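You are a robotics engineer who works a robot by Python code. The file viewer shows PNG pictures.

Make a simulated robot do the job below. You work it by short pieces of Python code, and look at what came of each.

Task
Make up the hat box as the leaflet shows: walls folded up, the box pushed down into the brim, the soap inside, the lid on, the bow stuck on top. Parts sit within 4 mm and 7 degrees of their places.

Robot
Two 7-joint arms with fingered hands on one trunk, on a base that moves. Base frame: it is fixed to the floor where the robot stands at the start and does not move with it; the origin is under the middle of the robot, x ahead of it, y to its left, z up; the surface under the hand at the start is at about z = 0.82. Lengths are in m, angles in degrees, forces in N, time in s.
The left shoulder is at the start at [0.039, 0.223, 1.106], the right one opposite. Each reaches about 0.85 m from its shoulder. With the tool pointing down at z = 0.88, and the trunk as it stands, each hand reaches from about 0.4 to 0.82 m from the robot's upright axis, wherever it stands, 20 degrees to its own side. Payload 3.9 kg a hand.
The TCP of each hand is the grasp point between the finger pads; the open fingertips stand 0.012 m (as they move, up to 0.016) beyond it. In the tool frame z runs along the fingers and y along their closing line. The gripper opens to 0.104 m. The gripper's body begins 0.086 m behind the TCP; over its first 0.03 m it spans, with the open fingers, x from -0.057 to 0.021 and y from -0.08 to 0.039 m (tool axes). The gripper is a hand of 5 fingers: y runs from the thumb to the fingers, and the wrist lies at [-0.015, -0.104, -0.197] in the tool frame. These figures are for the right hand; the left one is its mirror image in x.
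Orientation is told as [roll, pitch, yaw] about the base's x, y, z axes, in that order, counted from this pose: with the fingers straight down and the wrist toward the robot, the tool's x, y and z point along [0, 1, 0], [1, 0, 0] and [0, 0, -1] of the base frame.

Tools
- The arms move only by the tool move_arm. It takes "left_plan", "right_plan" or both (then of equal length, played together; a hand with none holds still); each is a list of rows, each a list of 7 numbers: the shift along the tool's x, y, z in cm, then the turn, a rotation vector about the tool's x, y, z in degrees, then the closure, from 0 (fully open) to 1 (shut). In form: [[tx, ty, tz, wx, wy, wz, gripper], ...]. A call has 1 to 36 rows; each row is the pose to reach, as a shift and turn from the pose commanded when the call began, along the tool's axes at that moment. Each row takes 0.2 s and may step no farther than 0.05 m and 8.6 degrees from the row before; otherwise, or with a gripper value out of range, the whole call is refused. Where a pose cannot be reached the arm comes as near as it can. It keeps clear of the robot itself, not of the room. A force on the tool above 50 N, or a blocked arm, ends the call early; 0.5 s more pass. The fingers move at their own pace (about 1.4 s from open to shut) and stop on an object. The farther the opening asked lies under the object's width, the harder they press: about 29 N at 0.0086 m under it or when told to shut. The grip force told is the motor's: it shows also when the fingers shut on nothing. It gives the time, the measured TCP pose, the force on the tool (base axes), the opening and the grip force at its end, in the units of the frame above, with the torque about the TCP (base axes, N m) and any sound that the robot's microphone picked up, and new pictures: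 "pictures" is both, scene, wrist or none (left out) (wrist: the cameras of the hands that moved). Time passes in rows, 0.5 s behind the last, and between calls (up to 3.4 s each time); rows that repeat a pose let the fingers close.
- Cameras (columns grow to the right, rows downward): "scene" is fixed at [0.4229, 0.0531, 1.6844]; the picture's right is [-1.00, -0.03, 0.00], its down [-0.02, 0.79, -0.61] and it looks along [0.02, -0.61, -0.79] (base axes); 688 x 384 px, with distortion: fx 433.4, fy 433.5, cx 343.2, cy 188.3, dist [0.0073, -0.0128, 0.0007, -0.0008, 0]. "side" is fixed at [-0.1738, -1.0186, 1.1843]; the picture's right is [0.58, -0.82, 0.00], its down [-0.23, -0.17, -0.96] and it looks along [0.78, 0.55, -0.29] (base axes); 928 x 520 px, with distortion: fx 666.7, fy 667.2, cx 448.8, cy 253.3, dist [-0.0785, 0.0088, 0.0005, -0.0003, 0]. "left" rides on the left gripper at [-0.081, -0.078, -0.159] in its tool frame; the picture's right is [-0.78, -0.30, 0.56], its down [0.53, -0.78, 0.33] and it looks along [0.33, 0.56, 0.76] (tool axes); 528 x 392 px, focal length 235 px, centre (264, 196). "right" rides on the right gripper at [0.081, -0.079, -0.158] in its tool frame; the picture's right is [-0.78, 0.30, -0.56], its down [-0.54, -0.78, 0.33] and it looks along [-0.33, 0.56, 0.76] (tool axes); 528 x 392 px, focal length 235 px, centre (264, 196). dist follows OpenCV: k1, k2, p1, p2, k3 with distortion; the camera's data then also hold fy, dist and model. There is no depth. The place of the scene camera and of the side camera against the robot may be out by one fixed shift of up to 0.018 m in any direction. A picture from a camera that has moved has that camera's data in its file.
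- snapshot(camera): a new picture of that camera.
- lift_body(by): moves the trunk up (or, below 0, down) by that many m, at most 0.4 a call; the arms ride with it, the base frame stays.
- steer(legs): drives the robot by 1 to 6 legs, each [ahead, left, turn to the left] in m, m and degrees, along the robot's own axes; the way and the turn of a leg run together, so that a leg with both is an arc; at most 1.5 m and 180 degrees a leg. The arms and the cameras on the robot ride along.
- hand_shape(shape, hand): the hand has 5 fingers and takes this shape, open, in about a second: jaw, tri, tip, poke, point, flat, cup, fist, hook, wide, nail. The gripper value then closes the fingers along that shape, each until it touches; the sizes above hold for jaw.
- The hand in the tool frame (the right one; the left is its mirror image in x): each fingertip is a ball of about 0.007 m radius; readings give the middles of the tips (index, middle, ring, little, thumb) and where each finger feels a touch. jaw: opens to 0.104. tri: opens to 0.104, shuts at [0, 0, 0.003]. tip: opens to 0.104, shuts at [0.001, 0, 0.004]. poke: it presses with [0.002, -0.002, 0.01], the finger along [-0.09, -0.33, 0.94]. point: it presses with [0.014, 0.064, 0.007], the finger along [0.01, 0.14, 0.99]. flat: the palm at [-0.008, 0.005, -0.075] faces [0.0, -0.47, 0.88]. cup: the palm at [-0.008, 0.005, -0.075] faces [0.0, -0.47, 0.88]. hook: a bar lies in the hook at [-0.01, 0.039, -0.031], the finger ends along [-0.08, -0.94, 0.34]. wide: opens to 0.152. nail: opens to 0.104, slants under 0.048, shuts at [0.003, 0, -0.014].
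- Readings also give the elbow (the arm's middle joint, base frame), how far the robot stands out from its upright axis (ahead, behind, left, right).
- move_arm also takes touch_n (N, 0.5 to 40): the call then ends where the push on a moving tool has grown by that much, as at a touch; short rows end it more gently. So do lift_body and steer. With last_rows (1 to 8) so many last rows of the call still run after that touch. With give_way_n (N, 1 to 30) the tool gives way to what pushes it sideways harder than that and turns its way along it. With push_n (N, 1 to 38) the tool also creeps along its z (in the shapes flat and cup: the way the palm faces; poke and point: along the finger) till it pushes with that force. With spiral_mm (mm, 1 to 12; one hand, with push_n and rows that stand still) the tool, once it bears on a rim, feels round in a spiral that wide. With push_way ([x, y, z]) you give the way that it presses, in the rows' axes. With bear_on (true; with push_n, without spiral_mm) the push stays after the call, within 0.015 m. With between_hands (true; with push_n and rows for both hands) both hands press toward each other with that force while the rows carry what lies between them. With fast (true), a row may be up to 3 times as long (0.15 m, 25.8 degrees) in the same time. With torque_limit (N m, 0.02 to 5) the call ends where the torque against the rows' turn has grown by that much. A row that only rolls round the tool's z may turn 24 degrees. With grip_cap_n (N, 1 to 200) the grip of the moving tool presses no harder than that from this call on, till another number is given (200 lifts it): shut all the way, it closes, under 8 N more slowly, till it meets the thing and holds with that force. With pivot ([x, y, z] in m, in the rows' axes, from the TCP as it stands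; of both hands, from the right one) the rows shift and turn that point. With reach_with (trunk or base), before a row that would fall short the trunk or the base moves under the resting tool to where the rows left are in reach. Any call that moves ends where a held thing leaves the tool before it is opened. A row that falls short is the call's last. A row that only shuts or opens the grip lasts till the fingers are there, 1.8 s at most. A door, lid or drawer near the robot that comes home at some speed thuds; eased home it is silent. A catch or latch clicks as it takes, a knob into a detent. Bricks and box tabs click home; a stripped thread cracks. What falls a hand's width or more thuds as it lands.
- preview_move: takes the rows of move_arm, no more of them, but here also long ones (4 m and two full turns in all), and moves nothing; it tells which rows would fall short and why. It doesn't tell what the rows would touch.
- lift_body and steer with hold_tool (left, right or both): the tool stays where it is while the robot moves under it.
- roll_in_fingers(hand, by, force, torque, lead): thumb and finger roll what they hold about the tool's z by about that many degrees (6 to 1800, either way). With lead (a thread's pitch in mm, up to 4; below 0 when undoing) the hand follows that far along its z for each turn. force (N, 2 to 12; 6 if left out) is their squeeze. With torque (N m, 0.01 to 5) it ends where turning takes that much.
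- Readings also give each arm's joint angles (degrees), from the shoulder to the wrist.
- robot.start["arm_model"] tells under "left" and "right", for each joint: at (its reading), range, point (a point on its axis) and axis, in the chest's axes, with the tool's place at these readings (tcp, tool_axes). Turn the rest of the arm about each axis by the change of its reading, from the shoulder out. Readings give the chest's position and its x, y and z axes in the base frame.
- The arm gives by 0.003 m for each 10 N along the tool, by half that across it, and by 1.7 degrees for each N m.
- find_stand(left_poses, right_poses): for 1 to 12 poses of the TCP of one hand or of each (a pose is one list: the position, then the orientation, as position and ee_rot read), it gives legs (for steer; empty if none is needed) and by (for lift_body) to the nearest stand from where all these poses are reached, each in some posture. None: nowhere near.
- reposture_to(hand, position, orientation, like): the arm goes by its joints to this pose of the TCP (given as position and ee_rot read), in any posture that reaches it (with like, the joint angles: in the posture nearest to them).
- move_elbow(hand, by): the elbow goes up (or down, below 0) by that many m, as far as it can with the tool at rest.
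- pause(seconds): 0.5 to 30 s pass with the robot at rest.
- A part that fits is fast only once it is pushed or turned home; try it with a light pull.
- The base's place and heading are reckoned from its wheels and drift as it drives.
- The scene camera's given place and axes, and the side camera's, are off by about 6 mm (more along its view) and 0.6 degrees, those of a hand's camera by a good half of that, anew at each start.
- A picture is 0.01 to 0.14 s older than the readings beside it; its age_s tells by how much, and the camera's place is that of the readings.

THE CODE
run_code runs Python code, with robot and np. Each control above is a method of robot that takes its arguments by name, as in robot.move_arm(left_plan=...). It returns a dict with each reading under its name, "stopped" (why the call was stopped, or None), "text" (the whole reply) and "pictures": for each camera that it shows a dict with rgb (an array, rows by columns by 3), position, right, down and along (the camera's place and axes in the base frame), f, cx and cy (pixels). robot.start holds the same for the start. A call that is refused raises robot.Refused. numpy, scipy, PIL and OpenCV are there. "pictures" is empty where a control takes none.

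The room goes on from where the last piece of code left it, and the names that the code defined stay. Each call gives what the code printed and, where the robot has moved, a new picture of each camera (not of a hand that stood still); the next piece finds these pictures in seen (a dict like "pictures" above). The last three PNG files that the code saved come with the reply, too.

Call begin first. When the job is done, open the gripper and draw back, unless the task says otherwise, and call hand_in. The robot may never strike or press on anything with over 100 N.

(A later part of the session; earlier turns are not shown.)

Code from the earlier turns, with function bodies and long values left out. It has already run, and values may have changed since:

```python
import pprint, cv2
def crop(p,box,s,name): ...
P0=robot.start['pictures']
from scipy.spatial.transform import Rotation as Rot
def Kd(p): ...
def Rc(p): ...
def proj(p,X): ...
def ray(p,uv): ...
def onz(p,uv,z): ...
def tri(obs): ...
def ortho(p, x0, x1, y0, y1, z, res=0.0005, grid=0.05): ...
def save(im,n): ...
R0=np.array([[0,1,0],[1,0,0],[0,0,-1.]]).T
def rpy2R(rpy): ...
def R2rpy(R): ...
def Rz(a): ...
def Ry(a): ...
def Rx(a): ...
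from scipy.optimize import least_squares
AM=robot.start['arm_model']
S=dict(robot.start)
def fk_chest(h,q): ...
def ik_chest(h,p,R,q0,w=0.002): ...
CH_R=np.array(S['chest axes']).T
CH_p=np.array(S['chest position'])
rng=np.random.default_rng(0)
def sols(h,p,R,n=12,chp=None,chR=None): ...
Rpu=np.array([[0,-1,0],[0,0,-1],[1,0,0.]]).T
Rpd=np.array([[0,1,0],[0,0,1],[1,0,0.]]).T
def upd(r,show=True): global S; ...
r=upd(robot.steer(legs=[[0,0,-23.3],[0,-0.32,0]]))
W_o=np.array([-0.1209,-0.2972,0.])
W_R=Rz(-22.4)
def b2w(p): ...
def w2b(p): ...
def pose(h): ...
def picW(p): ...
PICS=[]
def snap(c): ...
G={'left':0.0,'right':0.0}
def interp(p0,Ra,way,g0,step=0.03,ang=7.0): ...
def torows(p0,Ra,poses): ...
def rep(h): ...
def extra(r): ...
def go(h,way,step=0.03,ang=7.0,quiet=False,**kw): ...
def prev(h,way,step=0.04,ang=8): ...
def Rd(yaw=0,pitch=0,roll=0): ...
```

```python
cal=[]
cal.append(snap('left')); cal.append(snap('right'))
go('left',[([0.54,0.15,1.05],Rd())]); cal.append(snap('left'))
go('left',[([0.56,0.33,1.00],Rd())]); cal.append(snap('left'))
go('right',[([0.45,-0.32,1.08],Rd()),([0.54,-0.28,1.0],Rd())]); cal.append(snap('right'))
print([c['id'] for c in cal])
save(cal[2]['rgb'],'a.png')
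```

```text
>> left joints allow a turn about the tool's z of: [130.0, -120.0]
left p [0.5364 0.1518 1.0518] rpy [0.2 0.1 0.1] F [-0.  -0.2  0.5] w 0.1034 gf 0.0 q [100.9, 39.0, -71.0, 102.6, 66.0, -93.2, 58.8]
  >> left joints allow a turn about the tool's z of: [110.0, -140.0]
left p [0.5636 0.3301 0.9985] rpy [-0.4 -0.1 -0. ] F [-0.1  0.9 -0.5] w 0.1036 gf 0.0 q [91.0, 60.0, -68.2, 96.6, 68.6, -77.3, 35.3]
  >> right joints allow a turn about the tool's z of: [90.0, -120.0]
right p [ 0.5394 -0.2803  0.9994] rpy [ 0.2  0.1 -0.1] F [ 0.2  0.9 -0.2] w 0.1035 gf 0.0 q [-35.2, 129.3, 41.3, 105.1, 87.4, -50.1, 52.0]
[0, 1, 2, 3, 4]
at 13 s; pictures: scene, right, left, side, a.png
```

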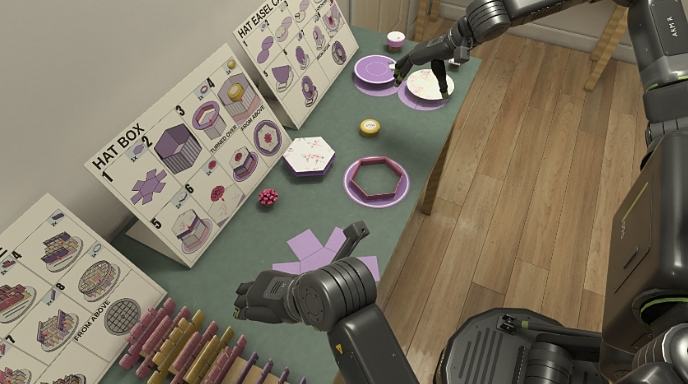

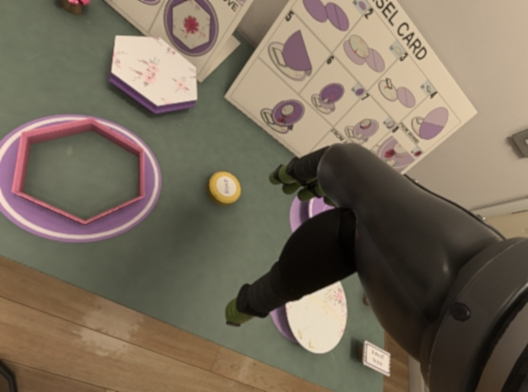

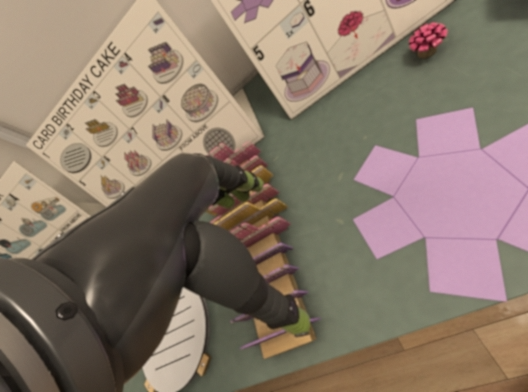

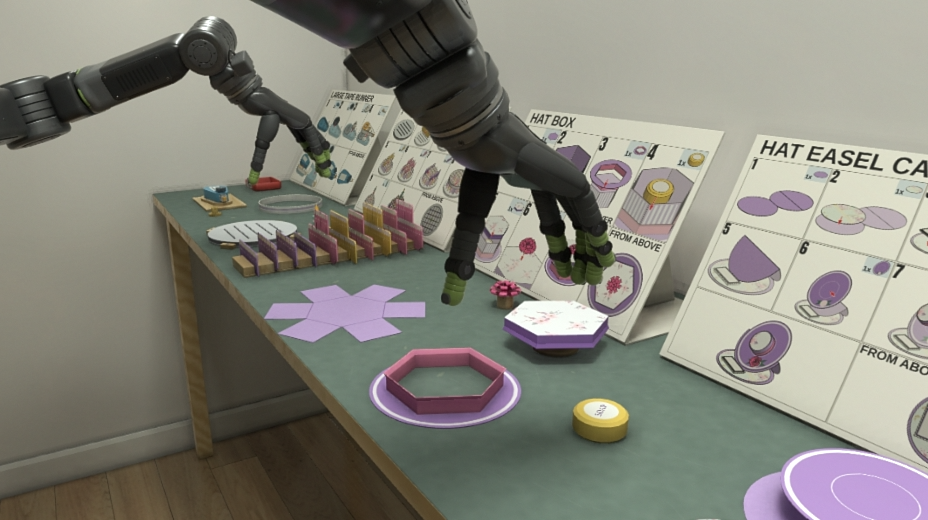

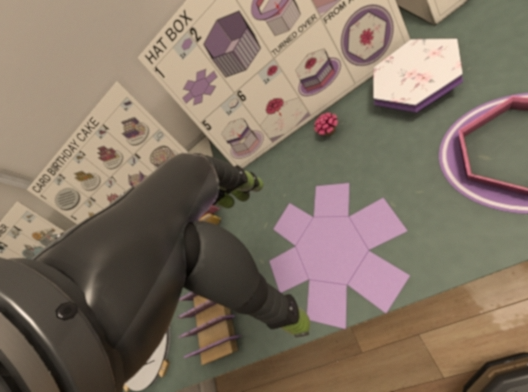

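```python
r=robot.snapshot(camera='left'); print(r.keys()); print(r['text'])
r=upd(robot.pause(seconds=0.5)); rep('left'); rep('right'); print(S['chest position'],S['chest axes'],S['robot x, y, heading'])
for c in cal:
    p,R=c['tool']; print(c['cam'],R.T@(c['position']-p), R.T@c['along'],R.T@c['right'])
```

```text
dict_keys(['stopped', 'text', 'taken', 'pictures'])
taken
left p [0.5645 0.3294 0.9975] rpy [-0.4 -0.1 -0. ] F [-0.4 -0.1 -0.6] w 0.1036 gf 0.1 q [93.4, 60.3, -70.4, 96.9, 69.6, -77.0, 35.8]
right p [ 0.5396 -0.2804  0.9994] rpy [ 0.2  0.1 -0.1] F [-0.5 -0.8 -0.5] w 0.1035 gf 0.0 q [-35.2, 129.3, 41.3, 105.1, 87.4, -50.1, 52.0]
[-0.1225, -0.2938, 1.1093] [[0.9198, -0.3788, -0.1024], [0.3808, 0.9247, -0.0002], [0.0948, -0.0388, 0.9947]] [-0.1209, -0.2972, -22.4]
left [-0.0805 -0.0765 -0.1591] [0.3338 0.5568 0.7606] [-0.7763 -0.2954  0.5568]
right [ 0.0817 -0.0769 -0.1572] [-0.334   0.5555  0.7615] [-0.7751  0.2977 -0.5572]
left [-0.0816 -0.077  -0.1591] [0.3334 0.5548 0.7622] [-0.7771 -0.2961  0.5555]
left [-0.0818 -0.0783 -0.1592] [0.337  0.5566 0.7593] [-0.7753 -0.2935  0.5592]
right [ 0.0816 -0.0794 -0.1587] [-0.3343  0.5565  0.7607] [-0.7747  0.2972 -0.5581]
at 14 s; pictures: scene, side
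```

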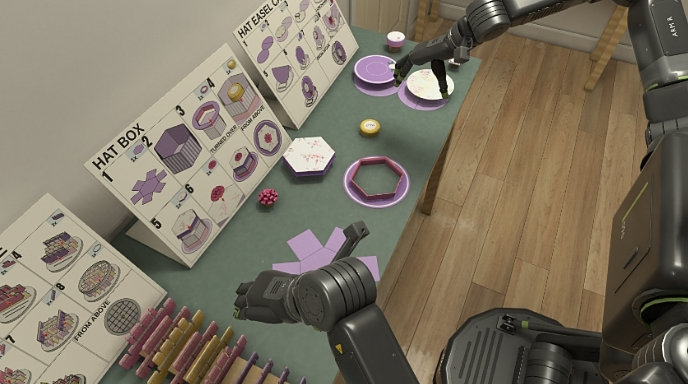

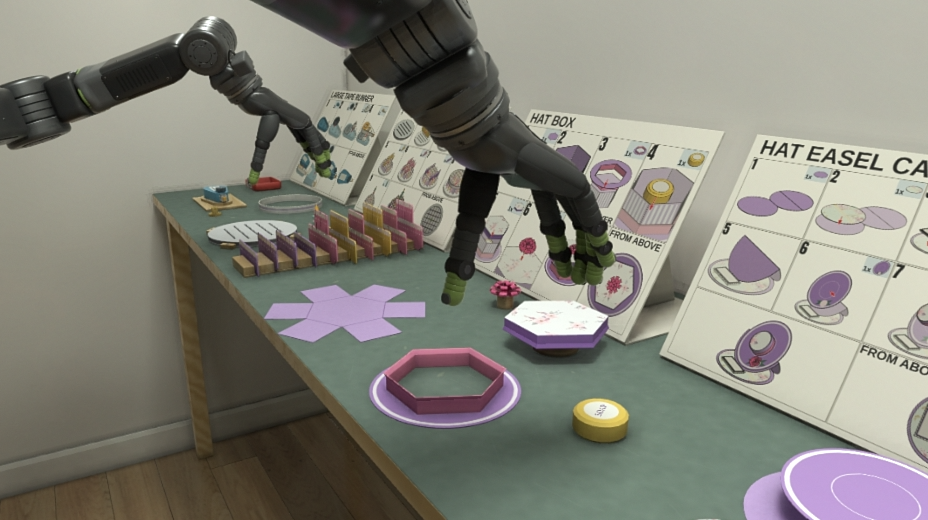

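```python
def settle(t=0.7): return upd(robot.pause(seconds=t))
def look(h):
    settle(); return snap(h)
cal=[]
cal.append(look('left'))
for p,R in (([0.58,0.26,0.96],Rd(0,0,0)),([0.64,0.22,1.0],Rd(-30,0,0)),([0.62,0.14,0.98],Rd(-55,0,0)),([0.54,0.28,0.97],Rd(20,0,0))):
    go('left',[(p,R)]); cal.append(look('left'))
im=np.vstack([np.hstack([c['rgb'] for c in cal[:3]]),np.hstack([c['rgb'] for c in cal[3:]]+[0*cal[0]['rgb']])]); save(im,'a.png')
```

```text
>> left joints allow a turn about the tool's z of: [120.0, -140.0]
left p [0.5819 0.2617 0.9598] rpy [ 0.4 -0.2  0.1] F [ 0.3  0.1 -0.7] w 0.1036 gf 0.0 q [91.1, 51.9, -74.1, 97.6, 62.3, -76.0, 45.5]
  >> left joints allow a turn about the tool's z of: [50.0, -130.0]
left p [0.6394 0.2166 0.9999] rpy [ -0.3   0.2 -30.1] F [0.6 0.8 0.5] w 0.1036 gf 0.1 q [93.8, 39.4, -68.8, 72.9, 81.5, -71.7, 2.0]
  >> left joints allow a turn about the tool's z of: [50.0, -160.0]
left p [0.6202 0.1415 0.9803] rpy [ -0.   -0.2 -54.8] F [ 0.1  0.5 -0.1] w 0.1036 gf 0.1 q [91.7, 32.5, -67.7, 69.9, 91.7, -72.4, -19.8]
  >> left joints allow a turn about the tool's z of: [180.0, -140.0]
left p [0.5391 0.2821 0.9675] rpy [-0.4 -0.2 19.6] F [ 0.8 -0.1 -0.4] w 0.1036 gf 0.1 q [92.2, 55.4, -74.3, 107.8, 57.1, -89.4, 68.3]
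at 25 s; pictures: scene, left, side, a.png
```

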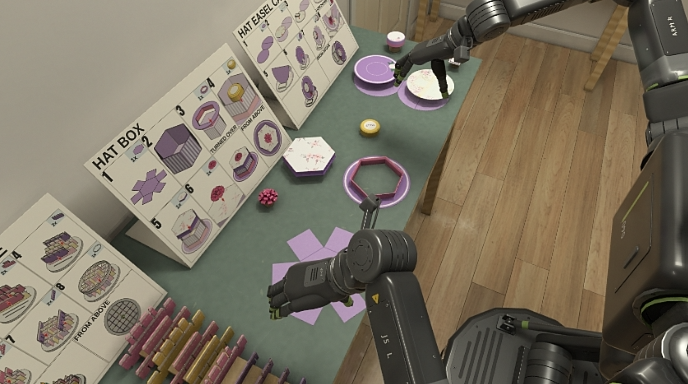

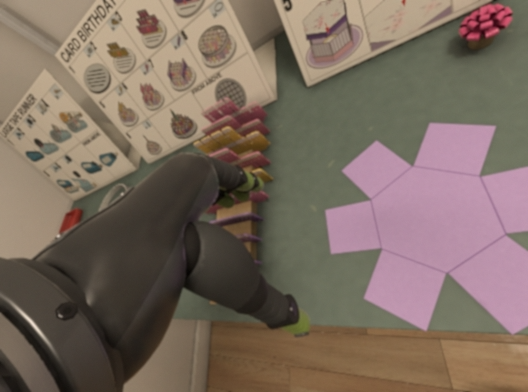

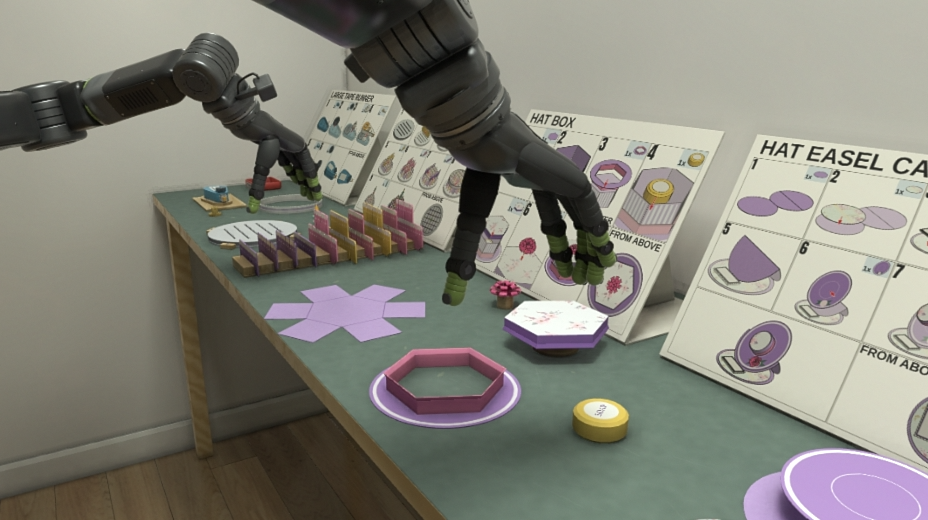

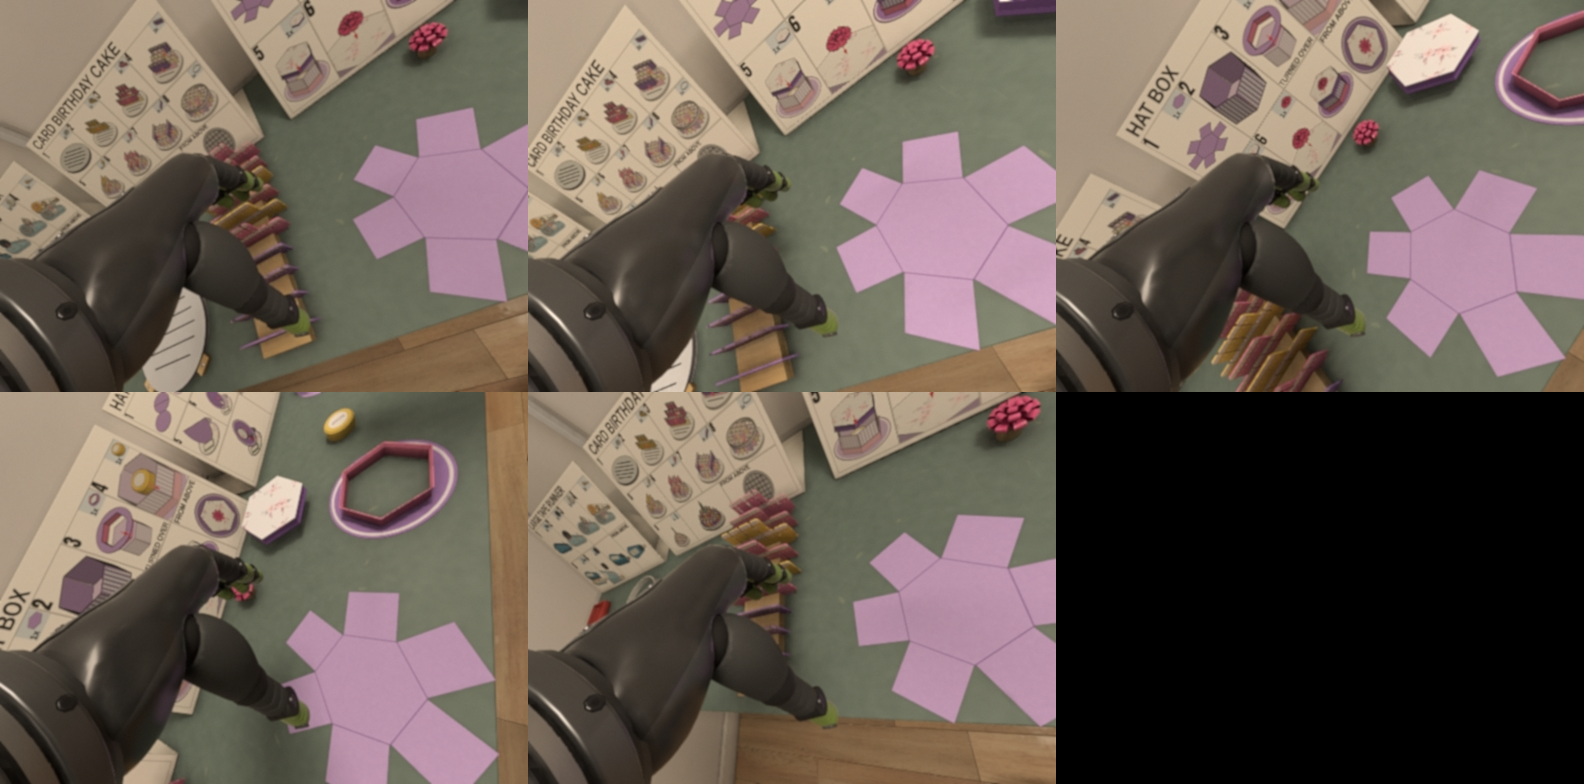

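```python
def repost(h,p,R,like=None):
    kw={} if like is None else dict(like=[float(x) for x in like])
    r=upd(robot.reposture_to(hand=h,position=[float(x) for x in w2b(p)],orientation=[float(x) for x in R2rpy(W_R@R)],**kw)); extra(r); rep(h); return r
go('right',[([0.48,-0.40,1.08],Rd())])
repost('right',[0.50,-0.40,1.06],Rd(),[75,55,-65,110,55,-90,45])
for p,R in (([0.56,0.0,0.96],Rd(0,0,0)),([0.60,-0.04,0.93],Rd(-25,0,0)),([0.52,0.02,0.90],Rd(-35,-15,0))):
    go('left',[(p,R)]); cal.append(look('left'))
save(cv2.resize(cal[-3]['rgb'],None,fx=2,fy=2,interpolation=cv2.INTER_CUBIC),'a.png')
save(cv2.resize(cal[-2]['rgb'],None,fx=2,fy=2,interpolation=cv2.INTER_CUBIC),'b.png')
save(cv2.resize(cal[-1]['rgb'],None,fx=2,fy=2,interpolation=cv2.INTER_CUBIC),'c.png')
```

```text
>> right joints allow a turn about the tool's z of: [130.0, -120.0]
right p [ 0.4805 -0.3982  1.0798] rpy [-0.4 -0.2 -0. ] F [-0.4  0.5  0. ] w 0.1035 gf 0.1 q [-17.2, 110.1, 40.7, 103.0, 95.1, -67.5, 27.6]
right p [ 0.5    -0.3997  1.0589] rpy [-0.1  0.3  0.2] F [ 0.2 -0.1 -0.6] w 0.1035 gf 0.1 q [83.6, 69.3, -45.7, 100.1, 74.3, -90.0, 24.4]
  >> left joints allow a turn about the tool's z of: [130.0, -100.0]
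left p [0.5595 0.0015 0.9605] rpy [0.3 0.3 0.1] F [0.1 0.6 0.4] w 0.1036 gf 0.0 q [94.2, 16.3, -78.5, 91.1, 53.4, -90.1, 71.0]
  >> left joints allow a turn about the tool's z of: [80.0, -90.0]
left p [ 0.6028 -0.0398  0.9317] rpy [  0.   -0.4 -25.1] F [ 0.1 -0.3  0.1] w 0.1036 gf 0.1 q [91.2, 12.7, -78.5, 77.1, 59.5, -69.9, 40.7]
  >> left joints allow a turn about the tool's z of: [200.0, -130.0]
left p [0.5214 0.0171 0.8985] rpy [  0.1 -15.1 -34.9] F [-0.2 -0.4 -0.7] w 0.1036 gf 0.0 q [80.1, 36.3, -79.2, 112.3, 42.2, -57.1, 48.7]
at 39 s; pictures: scene, right, left, side, a.png, b.png, c.png
```

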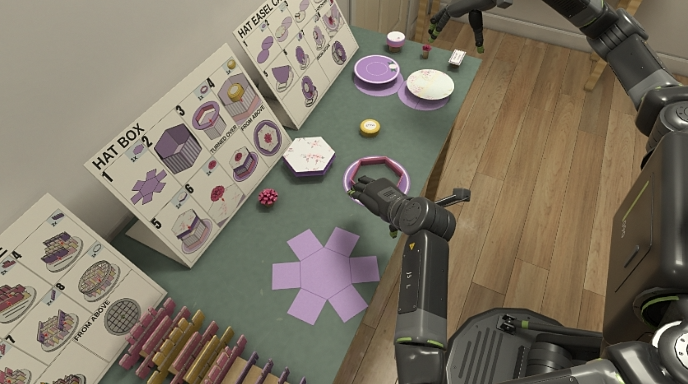

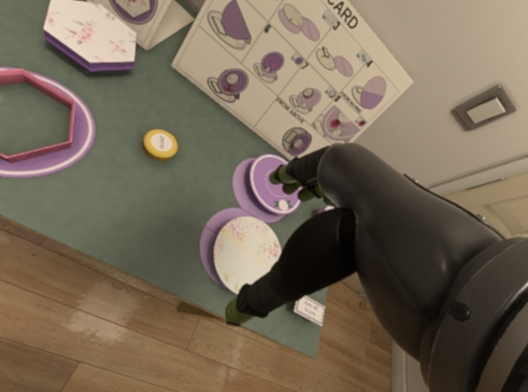

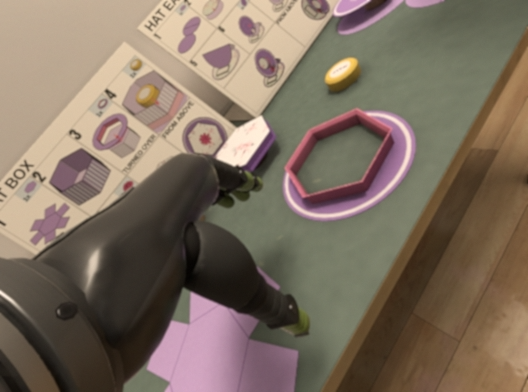

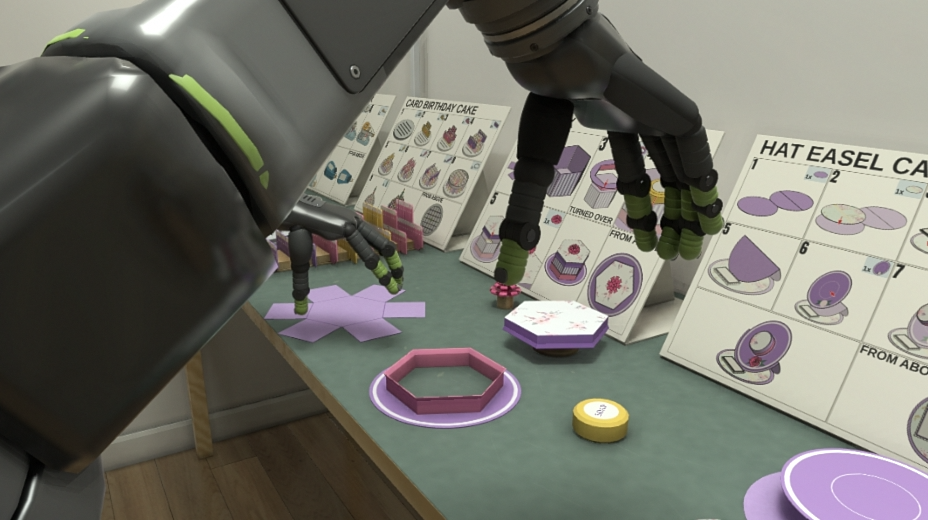

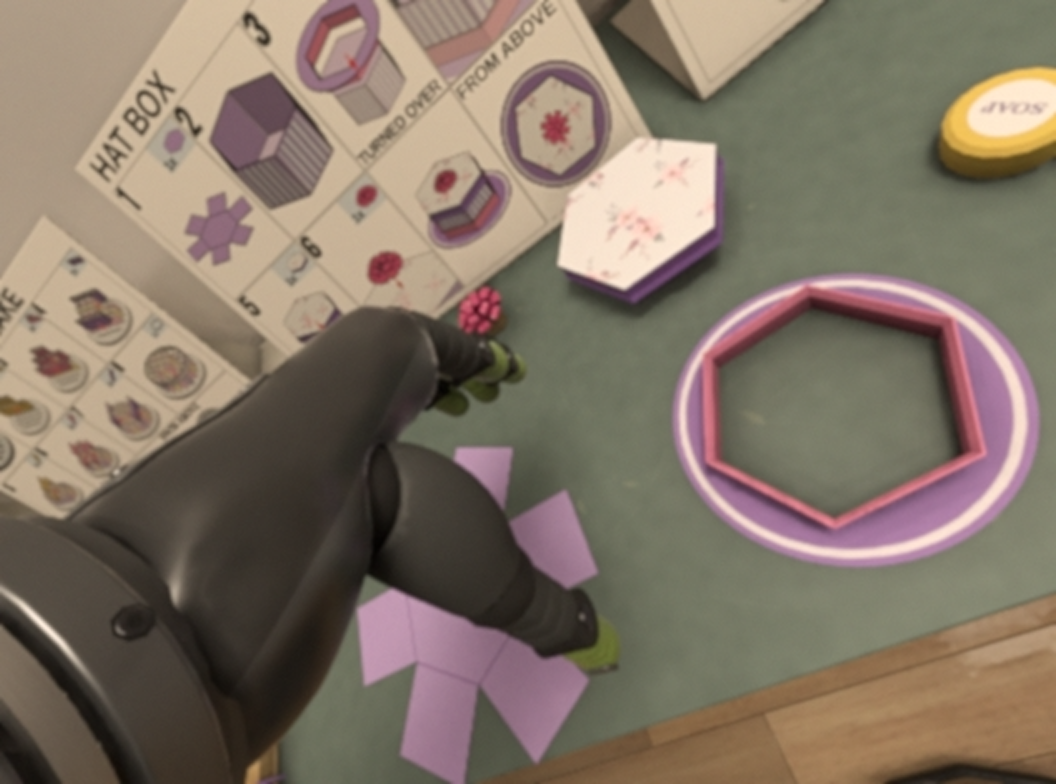

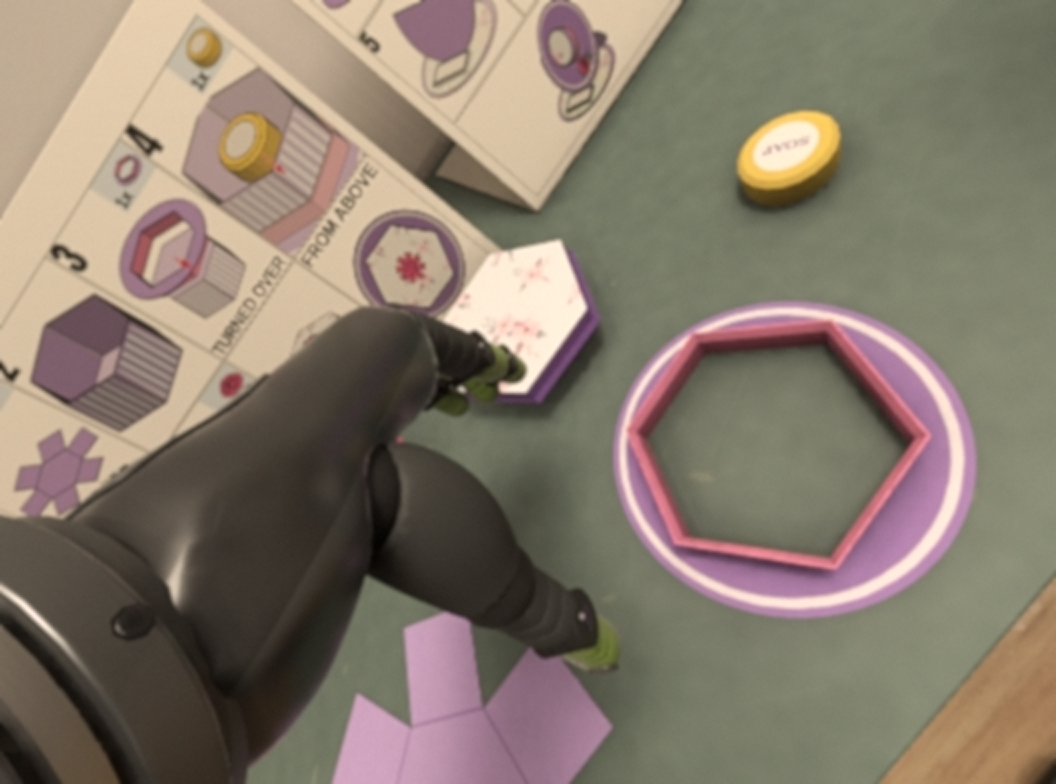

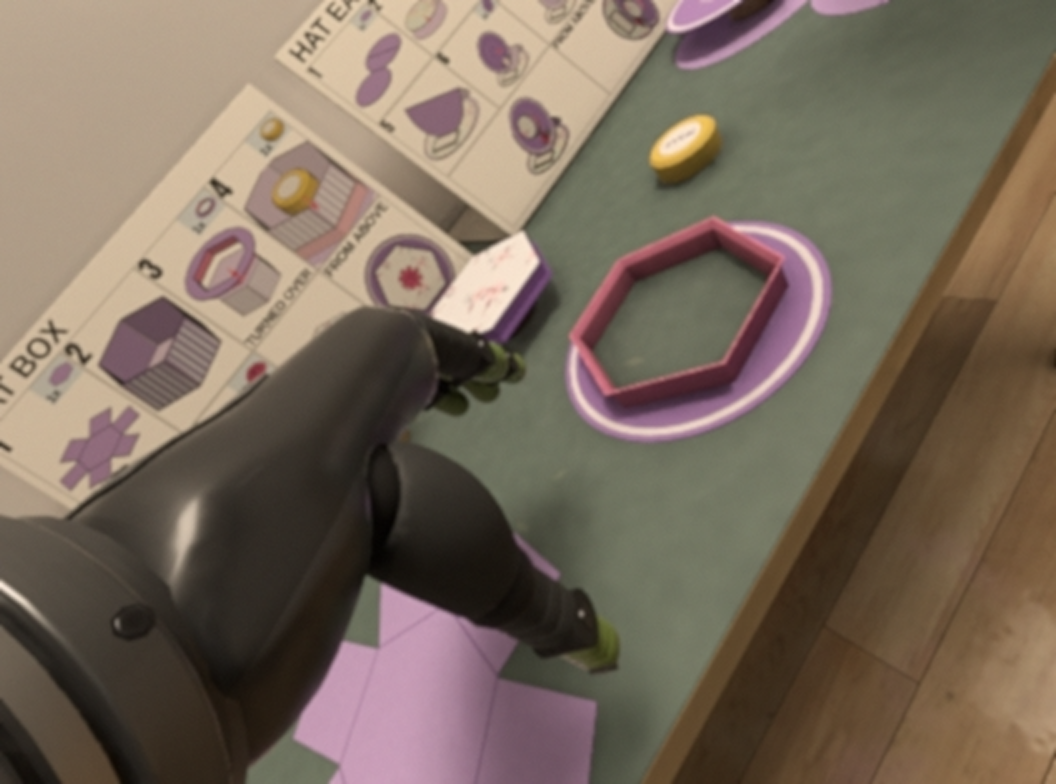

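```python
go('left',[([0.52,0.05,1.0],Rd(-20)),([0.50,0.40,1.05],Rd())])
for p,R in (([0.56,-0.25,0.97],Rd(0,0,0)),([0.60,-0.18,0.95],Rd(25,0,0)),([0.56,-0.02,0.99],Rd(15,0,0)),([0.60,0.07,0.97],Rd(30,0,0)),([0.56,0.06,0.98],Rd(-5,0,0)),([0.62,0.08,1.0],Rd(55,0,0))):
    go('right',[(p,R)]); cal.append(look('right'))
im=np.vstack([np.hstack([c['rgb'] for c in cal[-6:-3]]),np.hstack([c['rgb'] for c in cal[-3:]])]); save(im,'a.png')
go('right',[([0.50,-0.25,1.05],Rd())])
```

```text
>> left joints allow a turn about the tool's z of: [100.0, -140.0]
left p [0.4993 0.4028 1.0529] rpy [-0.1 -0.1 -0.1] F [-0.6 -0.1  0.7] w 0.1036 gf 0.1 q [96.7, 73.1, -64.1, 100.9, 78.7, -82.9, 26.0]
  >> right joints allow a turn about the tool's z of: [150.0, -130.0]
right p [ 0.5609 -0.2499  0.9738] rpy [ 0.1 -0.2 -0.1] F [-0.9  0.4 -0.4] w 0.1035 gf 0.1 q [79.3, 50.1, -56.1, 102.6, 57.1, -86.3, 43.6]
  >> right joints allow a turn about the tool's z of: [140.0, -90.0]
right p [ 0.5996 -0.18    0.9473] rpy [-0.1  0.4 25. ] F [ 0.3  0.9 -0.3] w 0.1035 gf 0.0 q [80.5, 40.2, -59.0, 89.3, 65.8, -75.5, 18.1]
  >> right joints allow a turn about the tool's z of: [120.0, -120.0]
right p [ 0.5602 -0.0201  0.992 ] rpy [ 0.1  0.4 15.1] F [-0.2 -0.2  0.6] w 0.1035 gf 0.1 q [87.9, 20.4, -63.8, 93.2, 54.2, -90.1, 48.4]
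  >> right joints allow a turn about the tool's z of: [80.0, -70.0]
right p [0.6012 0.0693 0.9677] rpy [-0.  -0.2 29.8] F [ 0.5 -0.7 -0.4] w 0.1035 gf 0.1 q [87.6, 6.6, -65.2, 72.5, 55.4, -77.4, 30.3]
  >> right joints allow a turn about the tool's z of: [70.0, -120.0]
right p [0.5591 0.0605 0.9815] rpy [ 0.3 -0.3 -5. ] F [ 0.4  0.7 -1.3] w 0.1035 gf 0.0 q [89.9, 3.4, -68.8, 82.3, 43.5, -100.2, 71.3]
  >> right joints allow a turn about the tool's z of: [100.0, -30.0]
right p [0.6175 0.0793 1.0001] rpy [-0.   0.3 55.3] F [-0.1 -0.  -0.1] w 0.1035 gf 0.1 q [91.7, 1.6, -59.1, 54.3, 72.4, -75.4, -7.7]
  >> right joints allow a turn about the tool's z of: [150.0, -160.0]
right p [ 0.5005 -0.2517  1.0476] rpy [ 0.4 -0.1  0.2] F [-0.2 -0.2 -0.5] w 0.1035 gf 0.0 q [87.1, 53.7, -51.5, 111.5, 66.3, -97.8, 47.4]
at 60 s; pictures: scene, right, left, side, a.png
```

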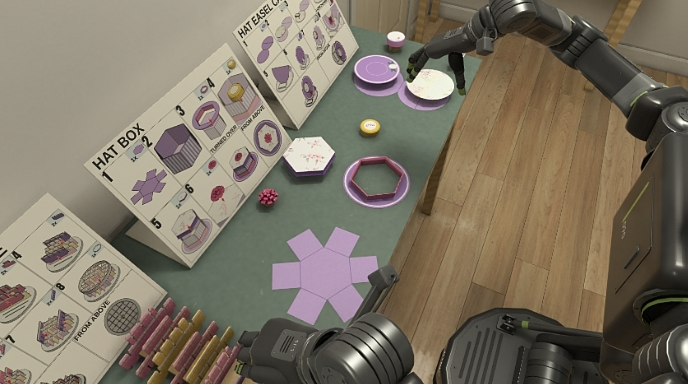

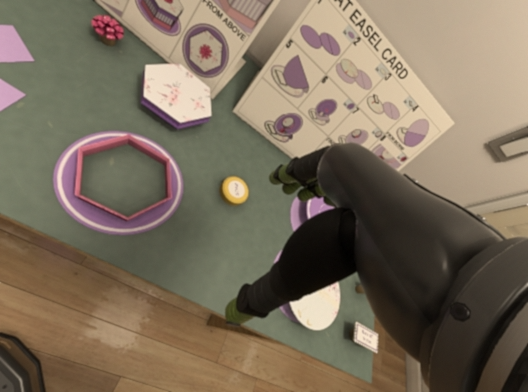

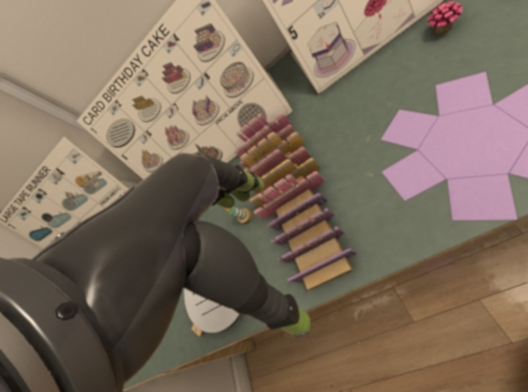

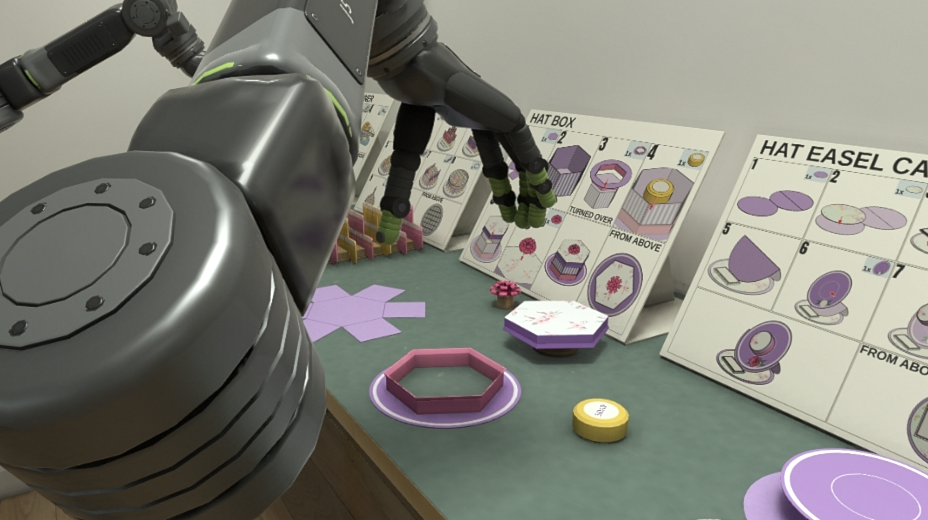

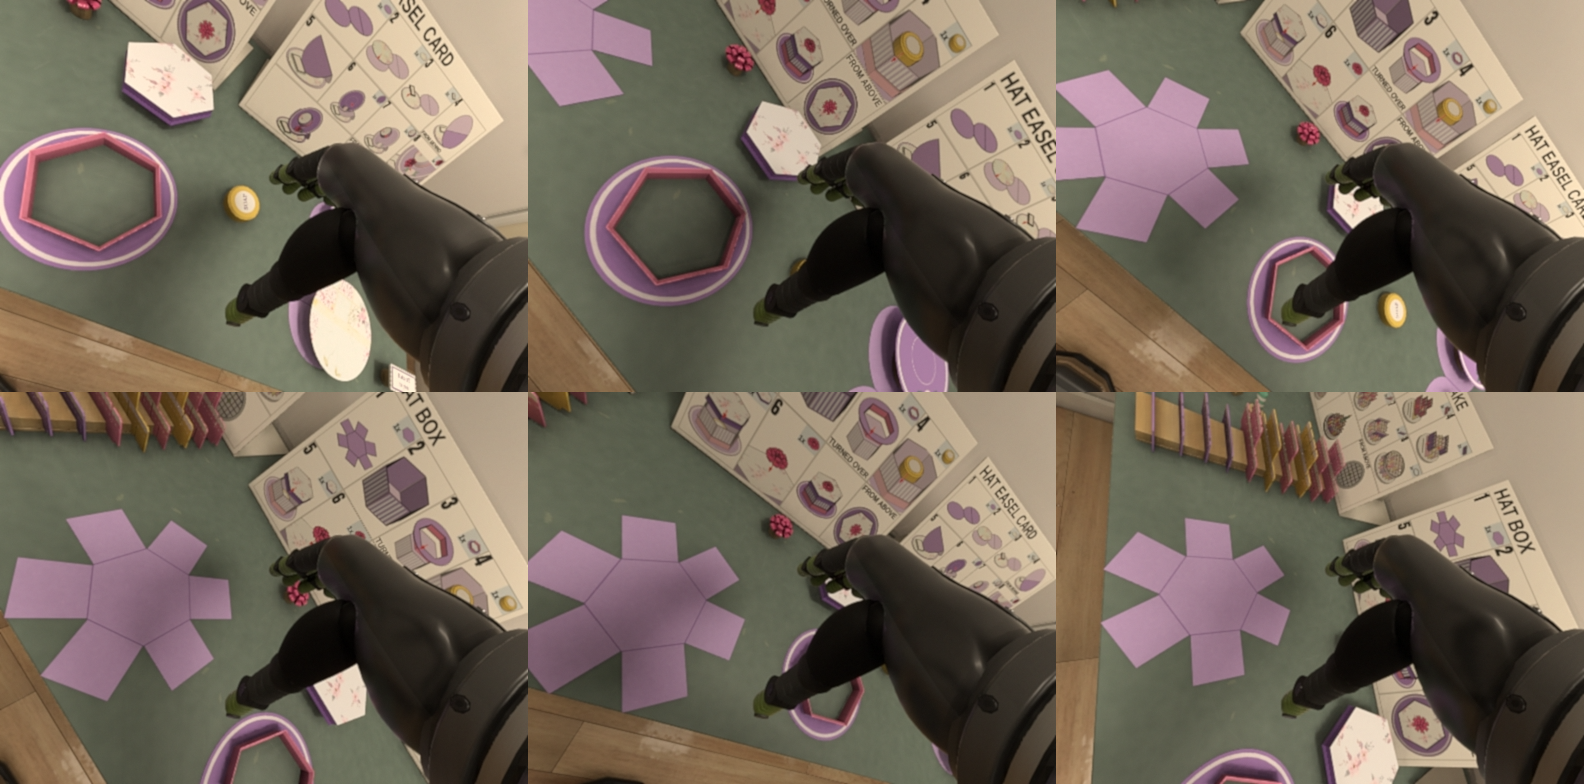

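```python
from scipy.ndimage import map_coordinates
CORR={c:np.zeros(6) for c in('left','right','scene','side')}
def corr(p,c=None):
    c=CORR[p['cam']] if c is None else c
    R=Rc(p); q=dict(p)
    q['position']=p['position']+R.T@c[:3]
    R2=Rot.from_rotvec(c[3:]).as_matrix()@R
    q['right'],q['down'],q['along']=R2
    return q
def fproj(p,X):
    Yc=(np.asarray(X,float).reshape(-1,3)-p['position'])@np.array([p['right'],p['down'],p['along']]).T
    K,d=Kd(p); a=Yc[:,0]/Yc[:,2]; b=Yc[:,1]/Yc[:,2]; r2=a*a+b*b
    k=1+d[0]*r2+d[1]*r2**2+d[4]*r2**3
    return np.c_[K[0,0]*(a*k+2*d[2]*a*b+d[3]*(r2+2*a*a))+K[0,2], K[1,1]*(b*k+d[2]*(r2+2*b*b)+2*d[3]*a*b)+K[1,2]]
def blank_pts(cx,cy,th,z,a,w,L):
    P=[];N=[]
    for k in range(6):
        t=np.radians(th+60*k); n=np.array([np.cos(t),np.sin(t),0]); s=np.array([-n[1],n[0],0]); c=np.array([cx,cy,z])
        for f in np.linspace(-.8,.8,7): P.append(c+n*(a+L)+s*f*w/2); N.append(n)
        for sg in(-1,1):
            for f in np.linspace(.2,.9,6): P.append(c+n*(a+L*f)+s*sg*w/2); N.append(s*sg)
    return np.array(P),np.array(N)
def circ_pts(cx,cy,z,r,n=60):
    t=np.linspace(0,2*np.pi,n,endpoint=False); N=np.c_[np.cos(t),np.sin(t),0*t]
    return np.array([cx,cy,z])+r*N,N
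def samp(im,uv):
    return np.stack([map_coordinates(im[...,c].astype(float),[uv[...,1],uv[...,0]],order=1,mode='nearest') for c in range(3)],-1)
def imnorm(p,P,N):
    uv=fproj(p,P); T=np.cross(N,[0,0,1.]); t=fproj(p,P+T*1e-3)-uv; t/=np.linalg.norm(t,axis=1)[:,None]
    n=np.c_[t[:,1],-t[:,0]]; s=np.sign(((fproj(p,P+N*1e-3)-uv)*n).sum(1)); return uv,n*s[:,None]
def purple_edges(p,P,N,rng_=6):
    uv,n=imnorm(p,P,N); H,Wd=p['rgb'].shape[:2]
    ts=np.arange(-rng_,rng_+.01,.25); U=uv[:,None]+n[:,None]*ts[None,:,None]
    C=samp(p['rgb'],U); sig=(C[...,0]+C[...,2])/2-C[...,1]
    out=[]
    for i in range(len(P)):
        if not(3<U[i,:,0].min() and U[i,:,0].max()<Wd-4 and 3<U[i,:,1].min() and U[i,:,1].max()<H-4): continue
        hi=sig[i].max(); lo=sig[i,-3:].mean()
        if hi<15 or lo>-5 or C[i,-1].sum()<150: continue
        if C[i,-1,1]-C[i,-1,2]>30: continue
        m=(hi+lo)/2; j=np.where(sig[i]>m)[0].max()
        if j>=len(ts)-5 or j<4: continue
        t=ts[j]+.25*(sig[i,j]-m)/(sig[i,j]-sig[i,j+1])
        out.append((i,uv[i]+n[i]*t,n[i]))
    return out
fx=[]
for c in('scene','side'):
    q=picW(P0[c]); q['cam']=c; fx.append(q)
views=cal+fx
x=np.array([0.587,0.161,27.5,0.82,0.054,0.061,0.062, 0.5826,-0.1252,0.084]+[0]*24,float)
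names=['left','right','scene','side']
def model(x):
    P,N=blank_pts(*x[:7]); P2,N2=circ_pts(x[7],x[8],x[3],x[9]); return np.vstack([P,P2]),np.vstack([N,N2])
def cc(x,p): i=names.index(p['cam']); return corr(p,x[10+6*i:16+6*i])
for it,rg in enumerate([12,10,8,5,4,4]):
    P,N=model(x); obs=[]
    for p in views:
        e=purple_edges(cc(x,p),P,N,rg)
        if e: obs.append((p,np.array([a[0] for a in e]),np.array([a[1] for a in e]),np.array([a[2] for a in e])))
    def res(x,sep=False):
        P,N=model(x); rr=[((fproj(cc(x,p),P[i])-uv)*n).sum(1) for p,i,uv,n in obs]
        if sep: return rr
        pr=np.r_[np.tile([1/.003]*3+[1/.006]*3,2),np.tile([1/.02]*3+[1/.02]*3,2)]
        return np.r_[np.concatenate(rr),x[10:]*pr]
    s=least_squares(res,x,loss='soft_l1',f_scale=0.5,x_scale='jac'); x=s.x
print(x[:10]); print(x[10:].reshape(4,6))
for (p,i,_,_),r in zip(obs,res(x,True)): print(p['cam'],len(i),round(np.sqrt(np.mean(r**2)),2),round(np.mean(r),2))
```

```text
[  0.5816   0.1645  29.431    0.825  -11.6623   0.0345  11.7769   0.5775  -0.1147   0.085 ]
[[-0.0066 -0.0033  0.002   0.0028 -0.0129  0.0004]
 [ 0.0045  0.0025 -0.0008  0.0024  0.0079  0.002 ]
 [ 0.0127  0.012   0.0015  0.001   0.0197  0.0051]
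 [-0.0018  0.003   0.0034 -0.002   0.0048 -0.0014]]
left 27 0.52 -0.22
left 30 0.52 0.36
left 65 0.36 -0.16
left 83 0.3 -0.2
left 27 0.21 0.01
left 89 0.34 -0.16
left 75 0.2 0.15
left 61 0.58 -0.2
right 51 0.63 -0.03
right 72 0.33 0.23
right 85 0.51 -0.07
right 62 0.38 0.23
right 69 0.64 -0.12
right 57 0.8 -0.04
scene 95 0.25 0.07
side 90 0.3 -0.08
at 60 s; pictures: none, as the robot has not moved
```

```python
def model(x):
    P,N=blank_pts(x[0],x[1],x[2],x[3],x[5]*0.866,x[5],x[6]); P2,N2=circ_pts(x[7],x[8],x[3],x[9]); return np.vstack([P,P2]),np.vstack([N,N2])
x=np.array([0.583,0.164,28.5,0.824,0.0,0.062,0.062, 0.578,-0.116,0.085]+[0]*24,float)
x[10:]=s.x[10:]*np.r_[np.zeros(12),np.ones(12)]
for it,rg in enumerate([12,10,8,5,4,4]):
    P,N=model(x); obs=[]
    for p in views:
        e=purple_edges(cc(x,p),P,N,rg)
        if e: obs.append((p,np.array([a[0] for a in e]),np.array([a[1] for a in e]),np.array([a[2] for a in e])))
    def res(x,sep=False):
        P,N=model(x); rr=[((fproj(cc(x,p),P[i])-uv)*n).sum(1)+x[4] for p,i,uv,n in obs]
        if sep: return rr
        pr=np.r_[np.tile([1/.003]*3+[1/.006]*3,2),np.tile([1/.02]*3+[1/.02]*3,2)]
        return np.r_[np.concatenate(rr),x[10:]*pr]
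    s=least_squares(res,x,loss='soft_l1',f_scale=0.5,x_scale='jac'); x=s.x
print(x[:10]); print(x[10:].reshape(4,6))
for (p,i,_,_),r in zip(obs,res(x,True)): print(p['cam'],len(i),round(np.sqrt(np.mean(r**2)),2),round(np.mean(r),2))
```

```text
[ 0.5814  0.1646 29.6356  0.8244  0.2548  0.0609  0.0616  0.577  -0.1148  0.0847]
[[-0.0059 -0.0027  0.0018  0.0014 -0.0121  0.    ]
 [ 0.0034  0.0023 -0.001   0.0044  0.0056  0.0012]
 [ 0.0148  0.0098 -0.001   0.003   0.0211  0.0025]
 [-0.0028  0.0053  0.0029 -0.0042  0.0043  0.0004]]
left 80 0.69 0.01
left 98 0.69 0.14
left 136 0.36 -0.08
left 147 0.34 -0.17
left 87 0.15 0.05
left 130 0.39 -0.18
left 99 0.19 0.01
left 80 0.42 -0.09
right 51 0.87 0.04
right 94 0.24 0.12
right 150 0.55 -0.05
right 134 0.43 0.14
right 135 0.66 -0.08
right 130 0.7 0.01
scene 157 0.3 0.14
side 151 0.24 -0.03
at 60 s; pictures: none, as the robot has not moved
```

```python
def corr(p,c=None):
    c=CORR[p['cam']] if c is None else c
    R=Rc(p); q=dict(p)
    q['position']=p['position']+R.T@c[:3]
    R2=Rot.from_rotvec(c[3:6]).as_matrix()@R
    q['right'],q['down'],q['along']=R2
    if len(c)>6:
        q['f']=p['f']*(1+c[6]); q['fy']=p.get('fy',p['f'])*(1+c[6]); q['cx']=p['cx']+c[7]; q['cy']=p['cy']+c[8]
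        d=np.array(p.get('dist',np.zeros(5)),float); d[0]+=c[9]; q['dist']=d
    return q
x6=x.copy()
x=np.r_[x6[:10],np.c_[x6[10:].reshape(4,6),np.zeros((4,4))].ravel()]
def cc(x,p): i=names.index(p['cam']); return corr(p,x[10+10*i:20+10*i])
pr=np.r_[np.tile([1/.003]*3+[1/.006]*3+[1/.02,1/4,1/4,1/.03],2),np.tile([1/.02]*3+[1/.02]*3+[1/.003,1/1,1/1,1/.003],2)]
for it,rg in enumerate([4,4]):
    P,N=model(x); obs=[]
    for p in views:
        e=purple_edges(cc(x,p),P,N,rg)
        if e: obs.append((p,np.array([a[0] for a in e]),np.array([a[1] for a in e]),np.array([a[2] for a in e])))
    def res(x,sep=False):
        P,N=model(x); rr=[((fproj(cc(x,p),P[i])-uv)*n).sum(1)+x[4] for p,i,uv,n in obs]
        if sep: return rr
        return np.r_[np.concatenate(rr),x[10:]*pr]
    s=least_squares(res,x,loss='soft_l1',f_scale=0.5,x_scale='jac'); x=s.x
print(x[:10]); print(x[10:].reshape(4,10))
for (p,i,_,_),r in zip(obs,res(x,True)): print(p['cam'],len(i),round(np.sqrt(np.mean(r**2)),2),round(np.mean(r),2))
```

```text
[ 0.5813  0.1645 29.5974  0.8244  0.2195  0.061   0.0615  0.5769 -0.1147  0.0847]
[[-0.0061 -0.0023  0.0031  0.0022 -0.0126 -0.0002 -0.0055 -0.1876  0.458   0.0012]
 [ 0.0028  0.0017 -0.003   0.0042  0.0096  0.0009  0.0075 -1.3836 -0.5841  0.0039]
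 [ 0.0148  0.01   -0.0002  0.0028  0.0206  0.0024 -0.0002  0.142  -0.0721  0.    ]
 [-0.003   0.0052  0.0036 -0.004   0.0042  0.0002 -0.0005 -0.0047 -0.0096  0.    ]]
left 80 0.68 0.05
left 97 0.66 0.18
left 136 0.35 -0.05
left 147 0.34 -0.14
left 86 0.19 0.08
left 130 0.39 -0.18
left 98 0.23 0.07
left 79 0.38 -0.06
right 51 0.84 -0.05
right 95 0.13 0.01
right 150 0.52 -0.02
right 135 0.39 0.08
right 135 0.63 -0.03
right 129 0.66 -0.04
scene 157 0.29 0.13
side 152 0.25 -0.03
at 60 s; pictures: none, as the robot has not moved
```

```python
for i,n in enumerate(names): CORR[n]=x6[10+6*i:16+6*i].copy()
ZT=0.824
def C(p): return corr(p)
def zoom(p,X,half=60,s=6,draw=None,color=(0,255,255),pts=None):
    q=C(p); c=fproj(q,X)[0]; x0=int(c[0]-half); y0=int(c[1]-half)
    M=np.array([[s,0,-x0*s+(s-1)/2],[0,s,-y0*s+(s-1)/2]],float)
    im=cv2.warpAffine(np.ascontiguousarray(p['rgb']),M,(int(2*half*s),int(2*half*s)),flags=cv2.INTER_CUBIC)
    if draw is not None:
        for poly in draw:
            uv=fproj(q,poly)@M[:,:2].T+M[:,2]
            cv2.polylines(im,[np.round(uv*8).astype(np.int32)],False,color,1,cv2.LINE_AA,3)
    if pts is not None:
        for u in fproj(q,pts)@M[:,:2].T+M[:,2]: cv2.circle(im,(int(round(u[0])),int(round(u[1]))),3,(255,0,0),1)
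    cv2.putText(im,'%s x0=%d y0=%d s=%g'%(p['cam'],x0,y0,s),(4,14),0,0.5,(255,255,0),1)
    return im
def hexa(cx,cy,th,z,a):
    t=np.radians(th+30+60*np.arange(7)); return np.c_[cx+a/0.866025*np.cos(t),cy+a/0.866025*np.sin(t),np.full(7,z)]
def circ(cx,cy,z,r):
    t=np.linspace(0,2*np.pi,41); return np.c_[cx+r*np.cos(t),cy+r*np.sin(t),np.full(41,z)]
def hex_pts(cx,cy,th,z,a,m=9):
    P=[];N=[]
    for k in range(6):
        t=np.radians(th+60*k); n=np.array([np.cos(t),np.sin(t),0]); s=np.array([-n[1],n[0],0])
        for f in np.linspace(-.8,.8,m): P.append(np.array([cx,cy,z])+n*a+s*f*a*0.57735); N.append(n)
    return np.array(P),np.array(N)
sd=fx[1]; sc=fx[0]
dr=[hexa(0.577,-0.1148,0,ZT+0.025,0.059),hexa(0.577,-0.1148,0,ZT,0.055)]
save(np.hstack([zoom(sd,[0.577,-0.115,0.83],85,4.5,dr),zoom(cal[6],[0.577,-0.115,0.83],85,4.5,dr)]),'a.png')
save(np.hstack([zoom(cal[7],[0.577,-0.115,0.83],85,4.5,dr),zoom(cal[9],[0.577,-0.115,0.83],85,4.5,dr)]),'b.png')
save(np.hstack([zoom(sd,[0.76,-0.10,0.85],64,6),zoom(cal[5],[0.76,-0.10,0.85],64,6)]),'c.png')
```

```text
at 60 s; pictures: a.png, b.png, c.png
```

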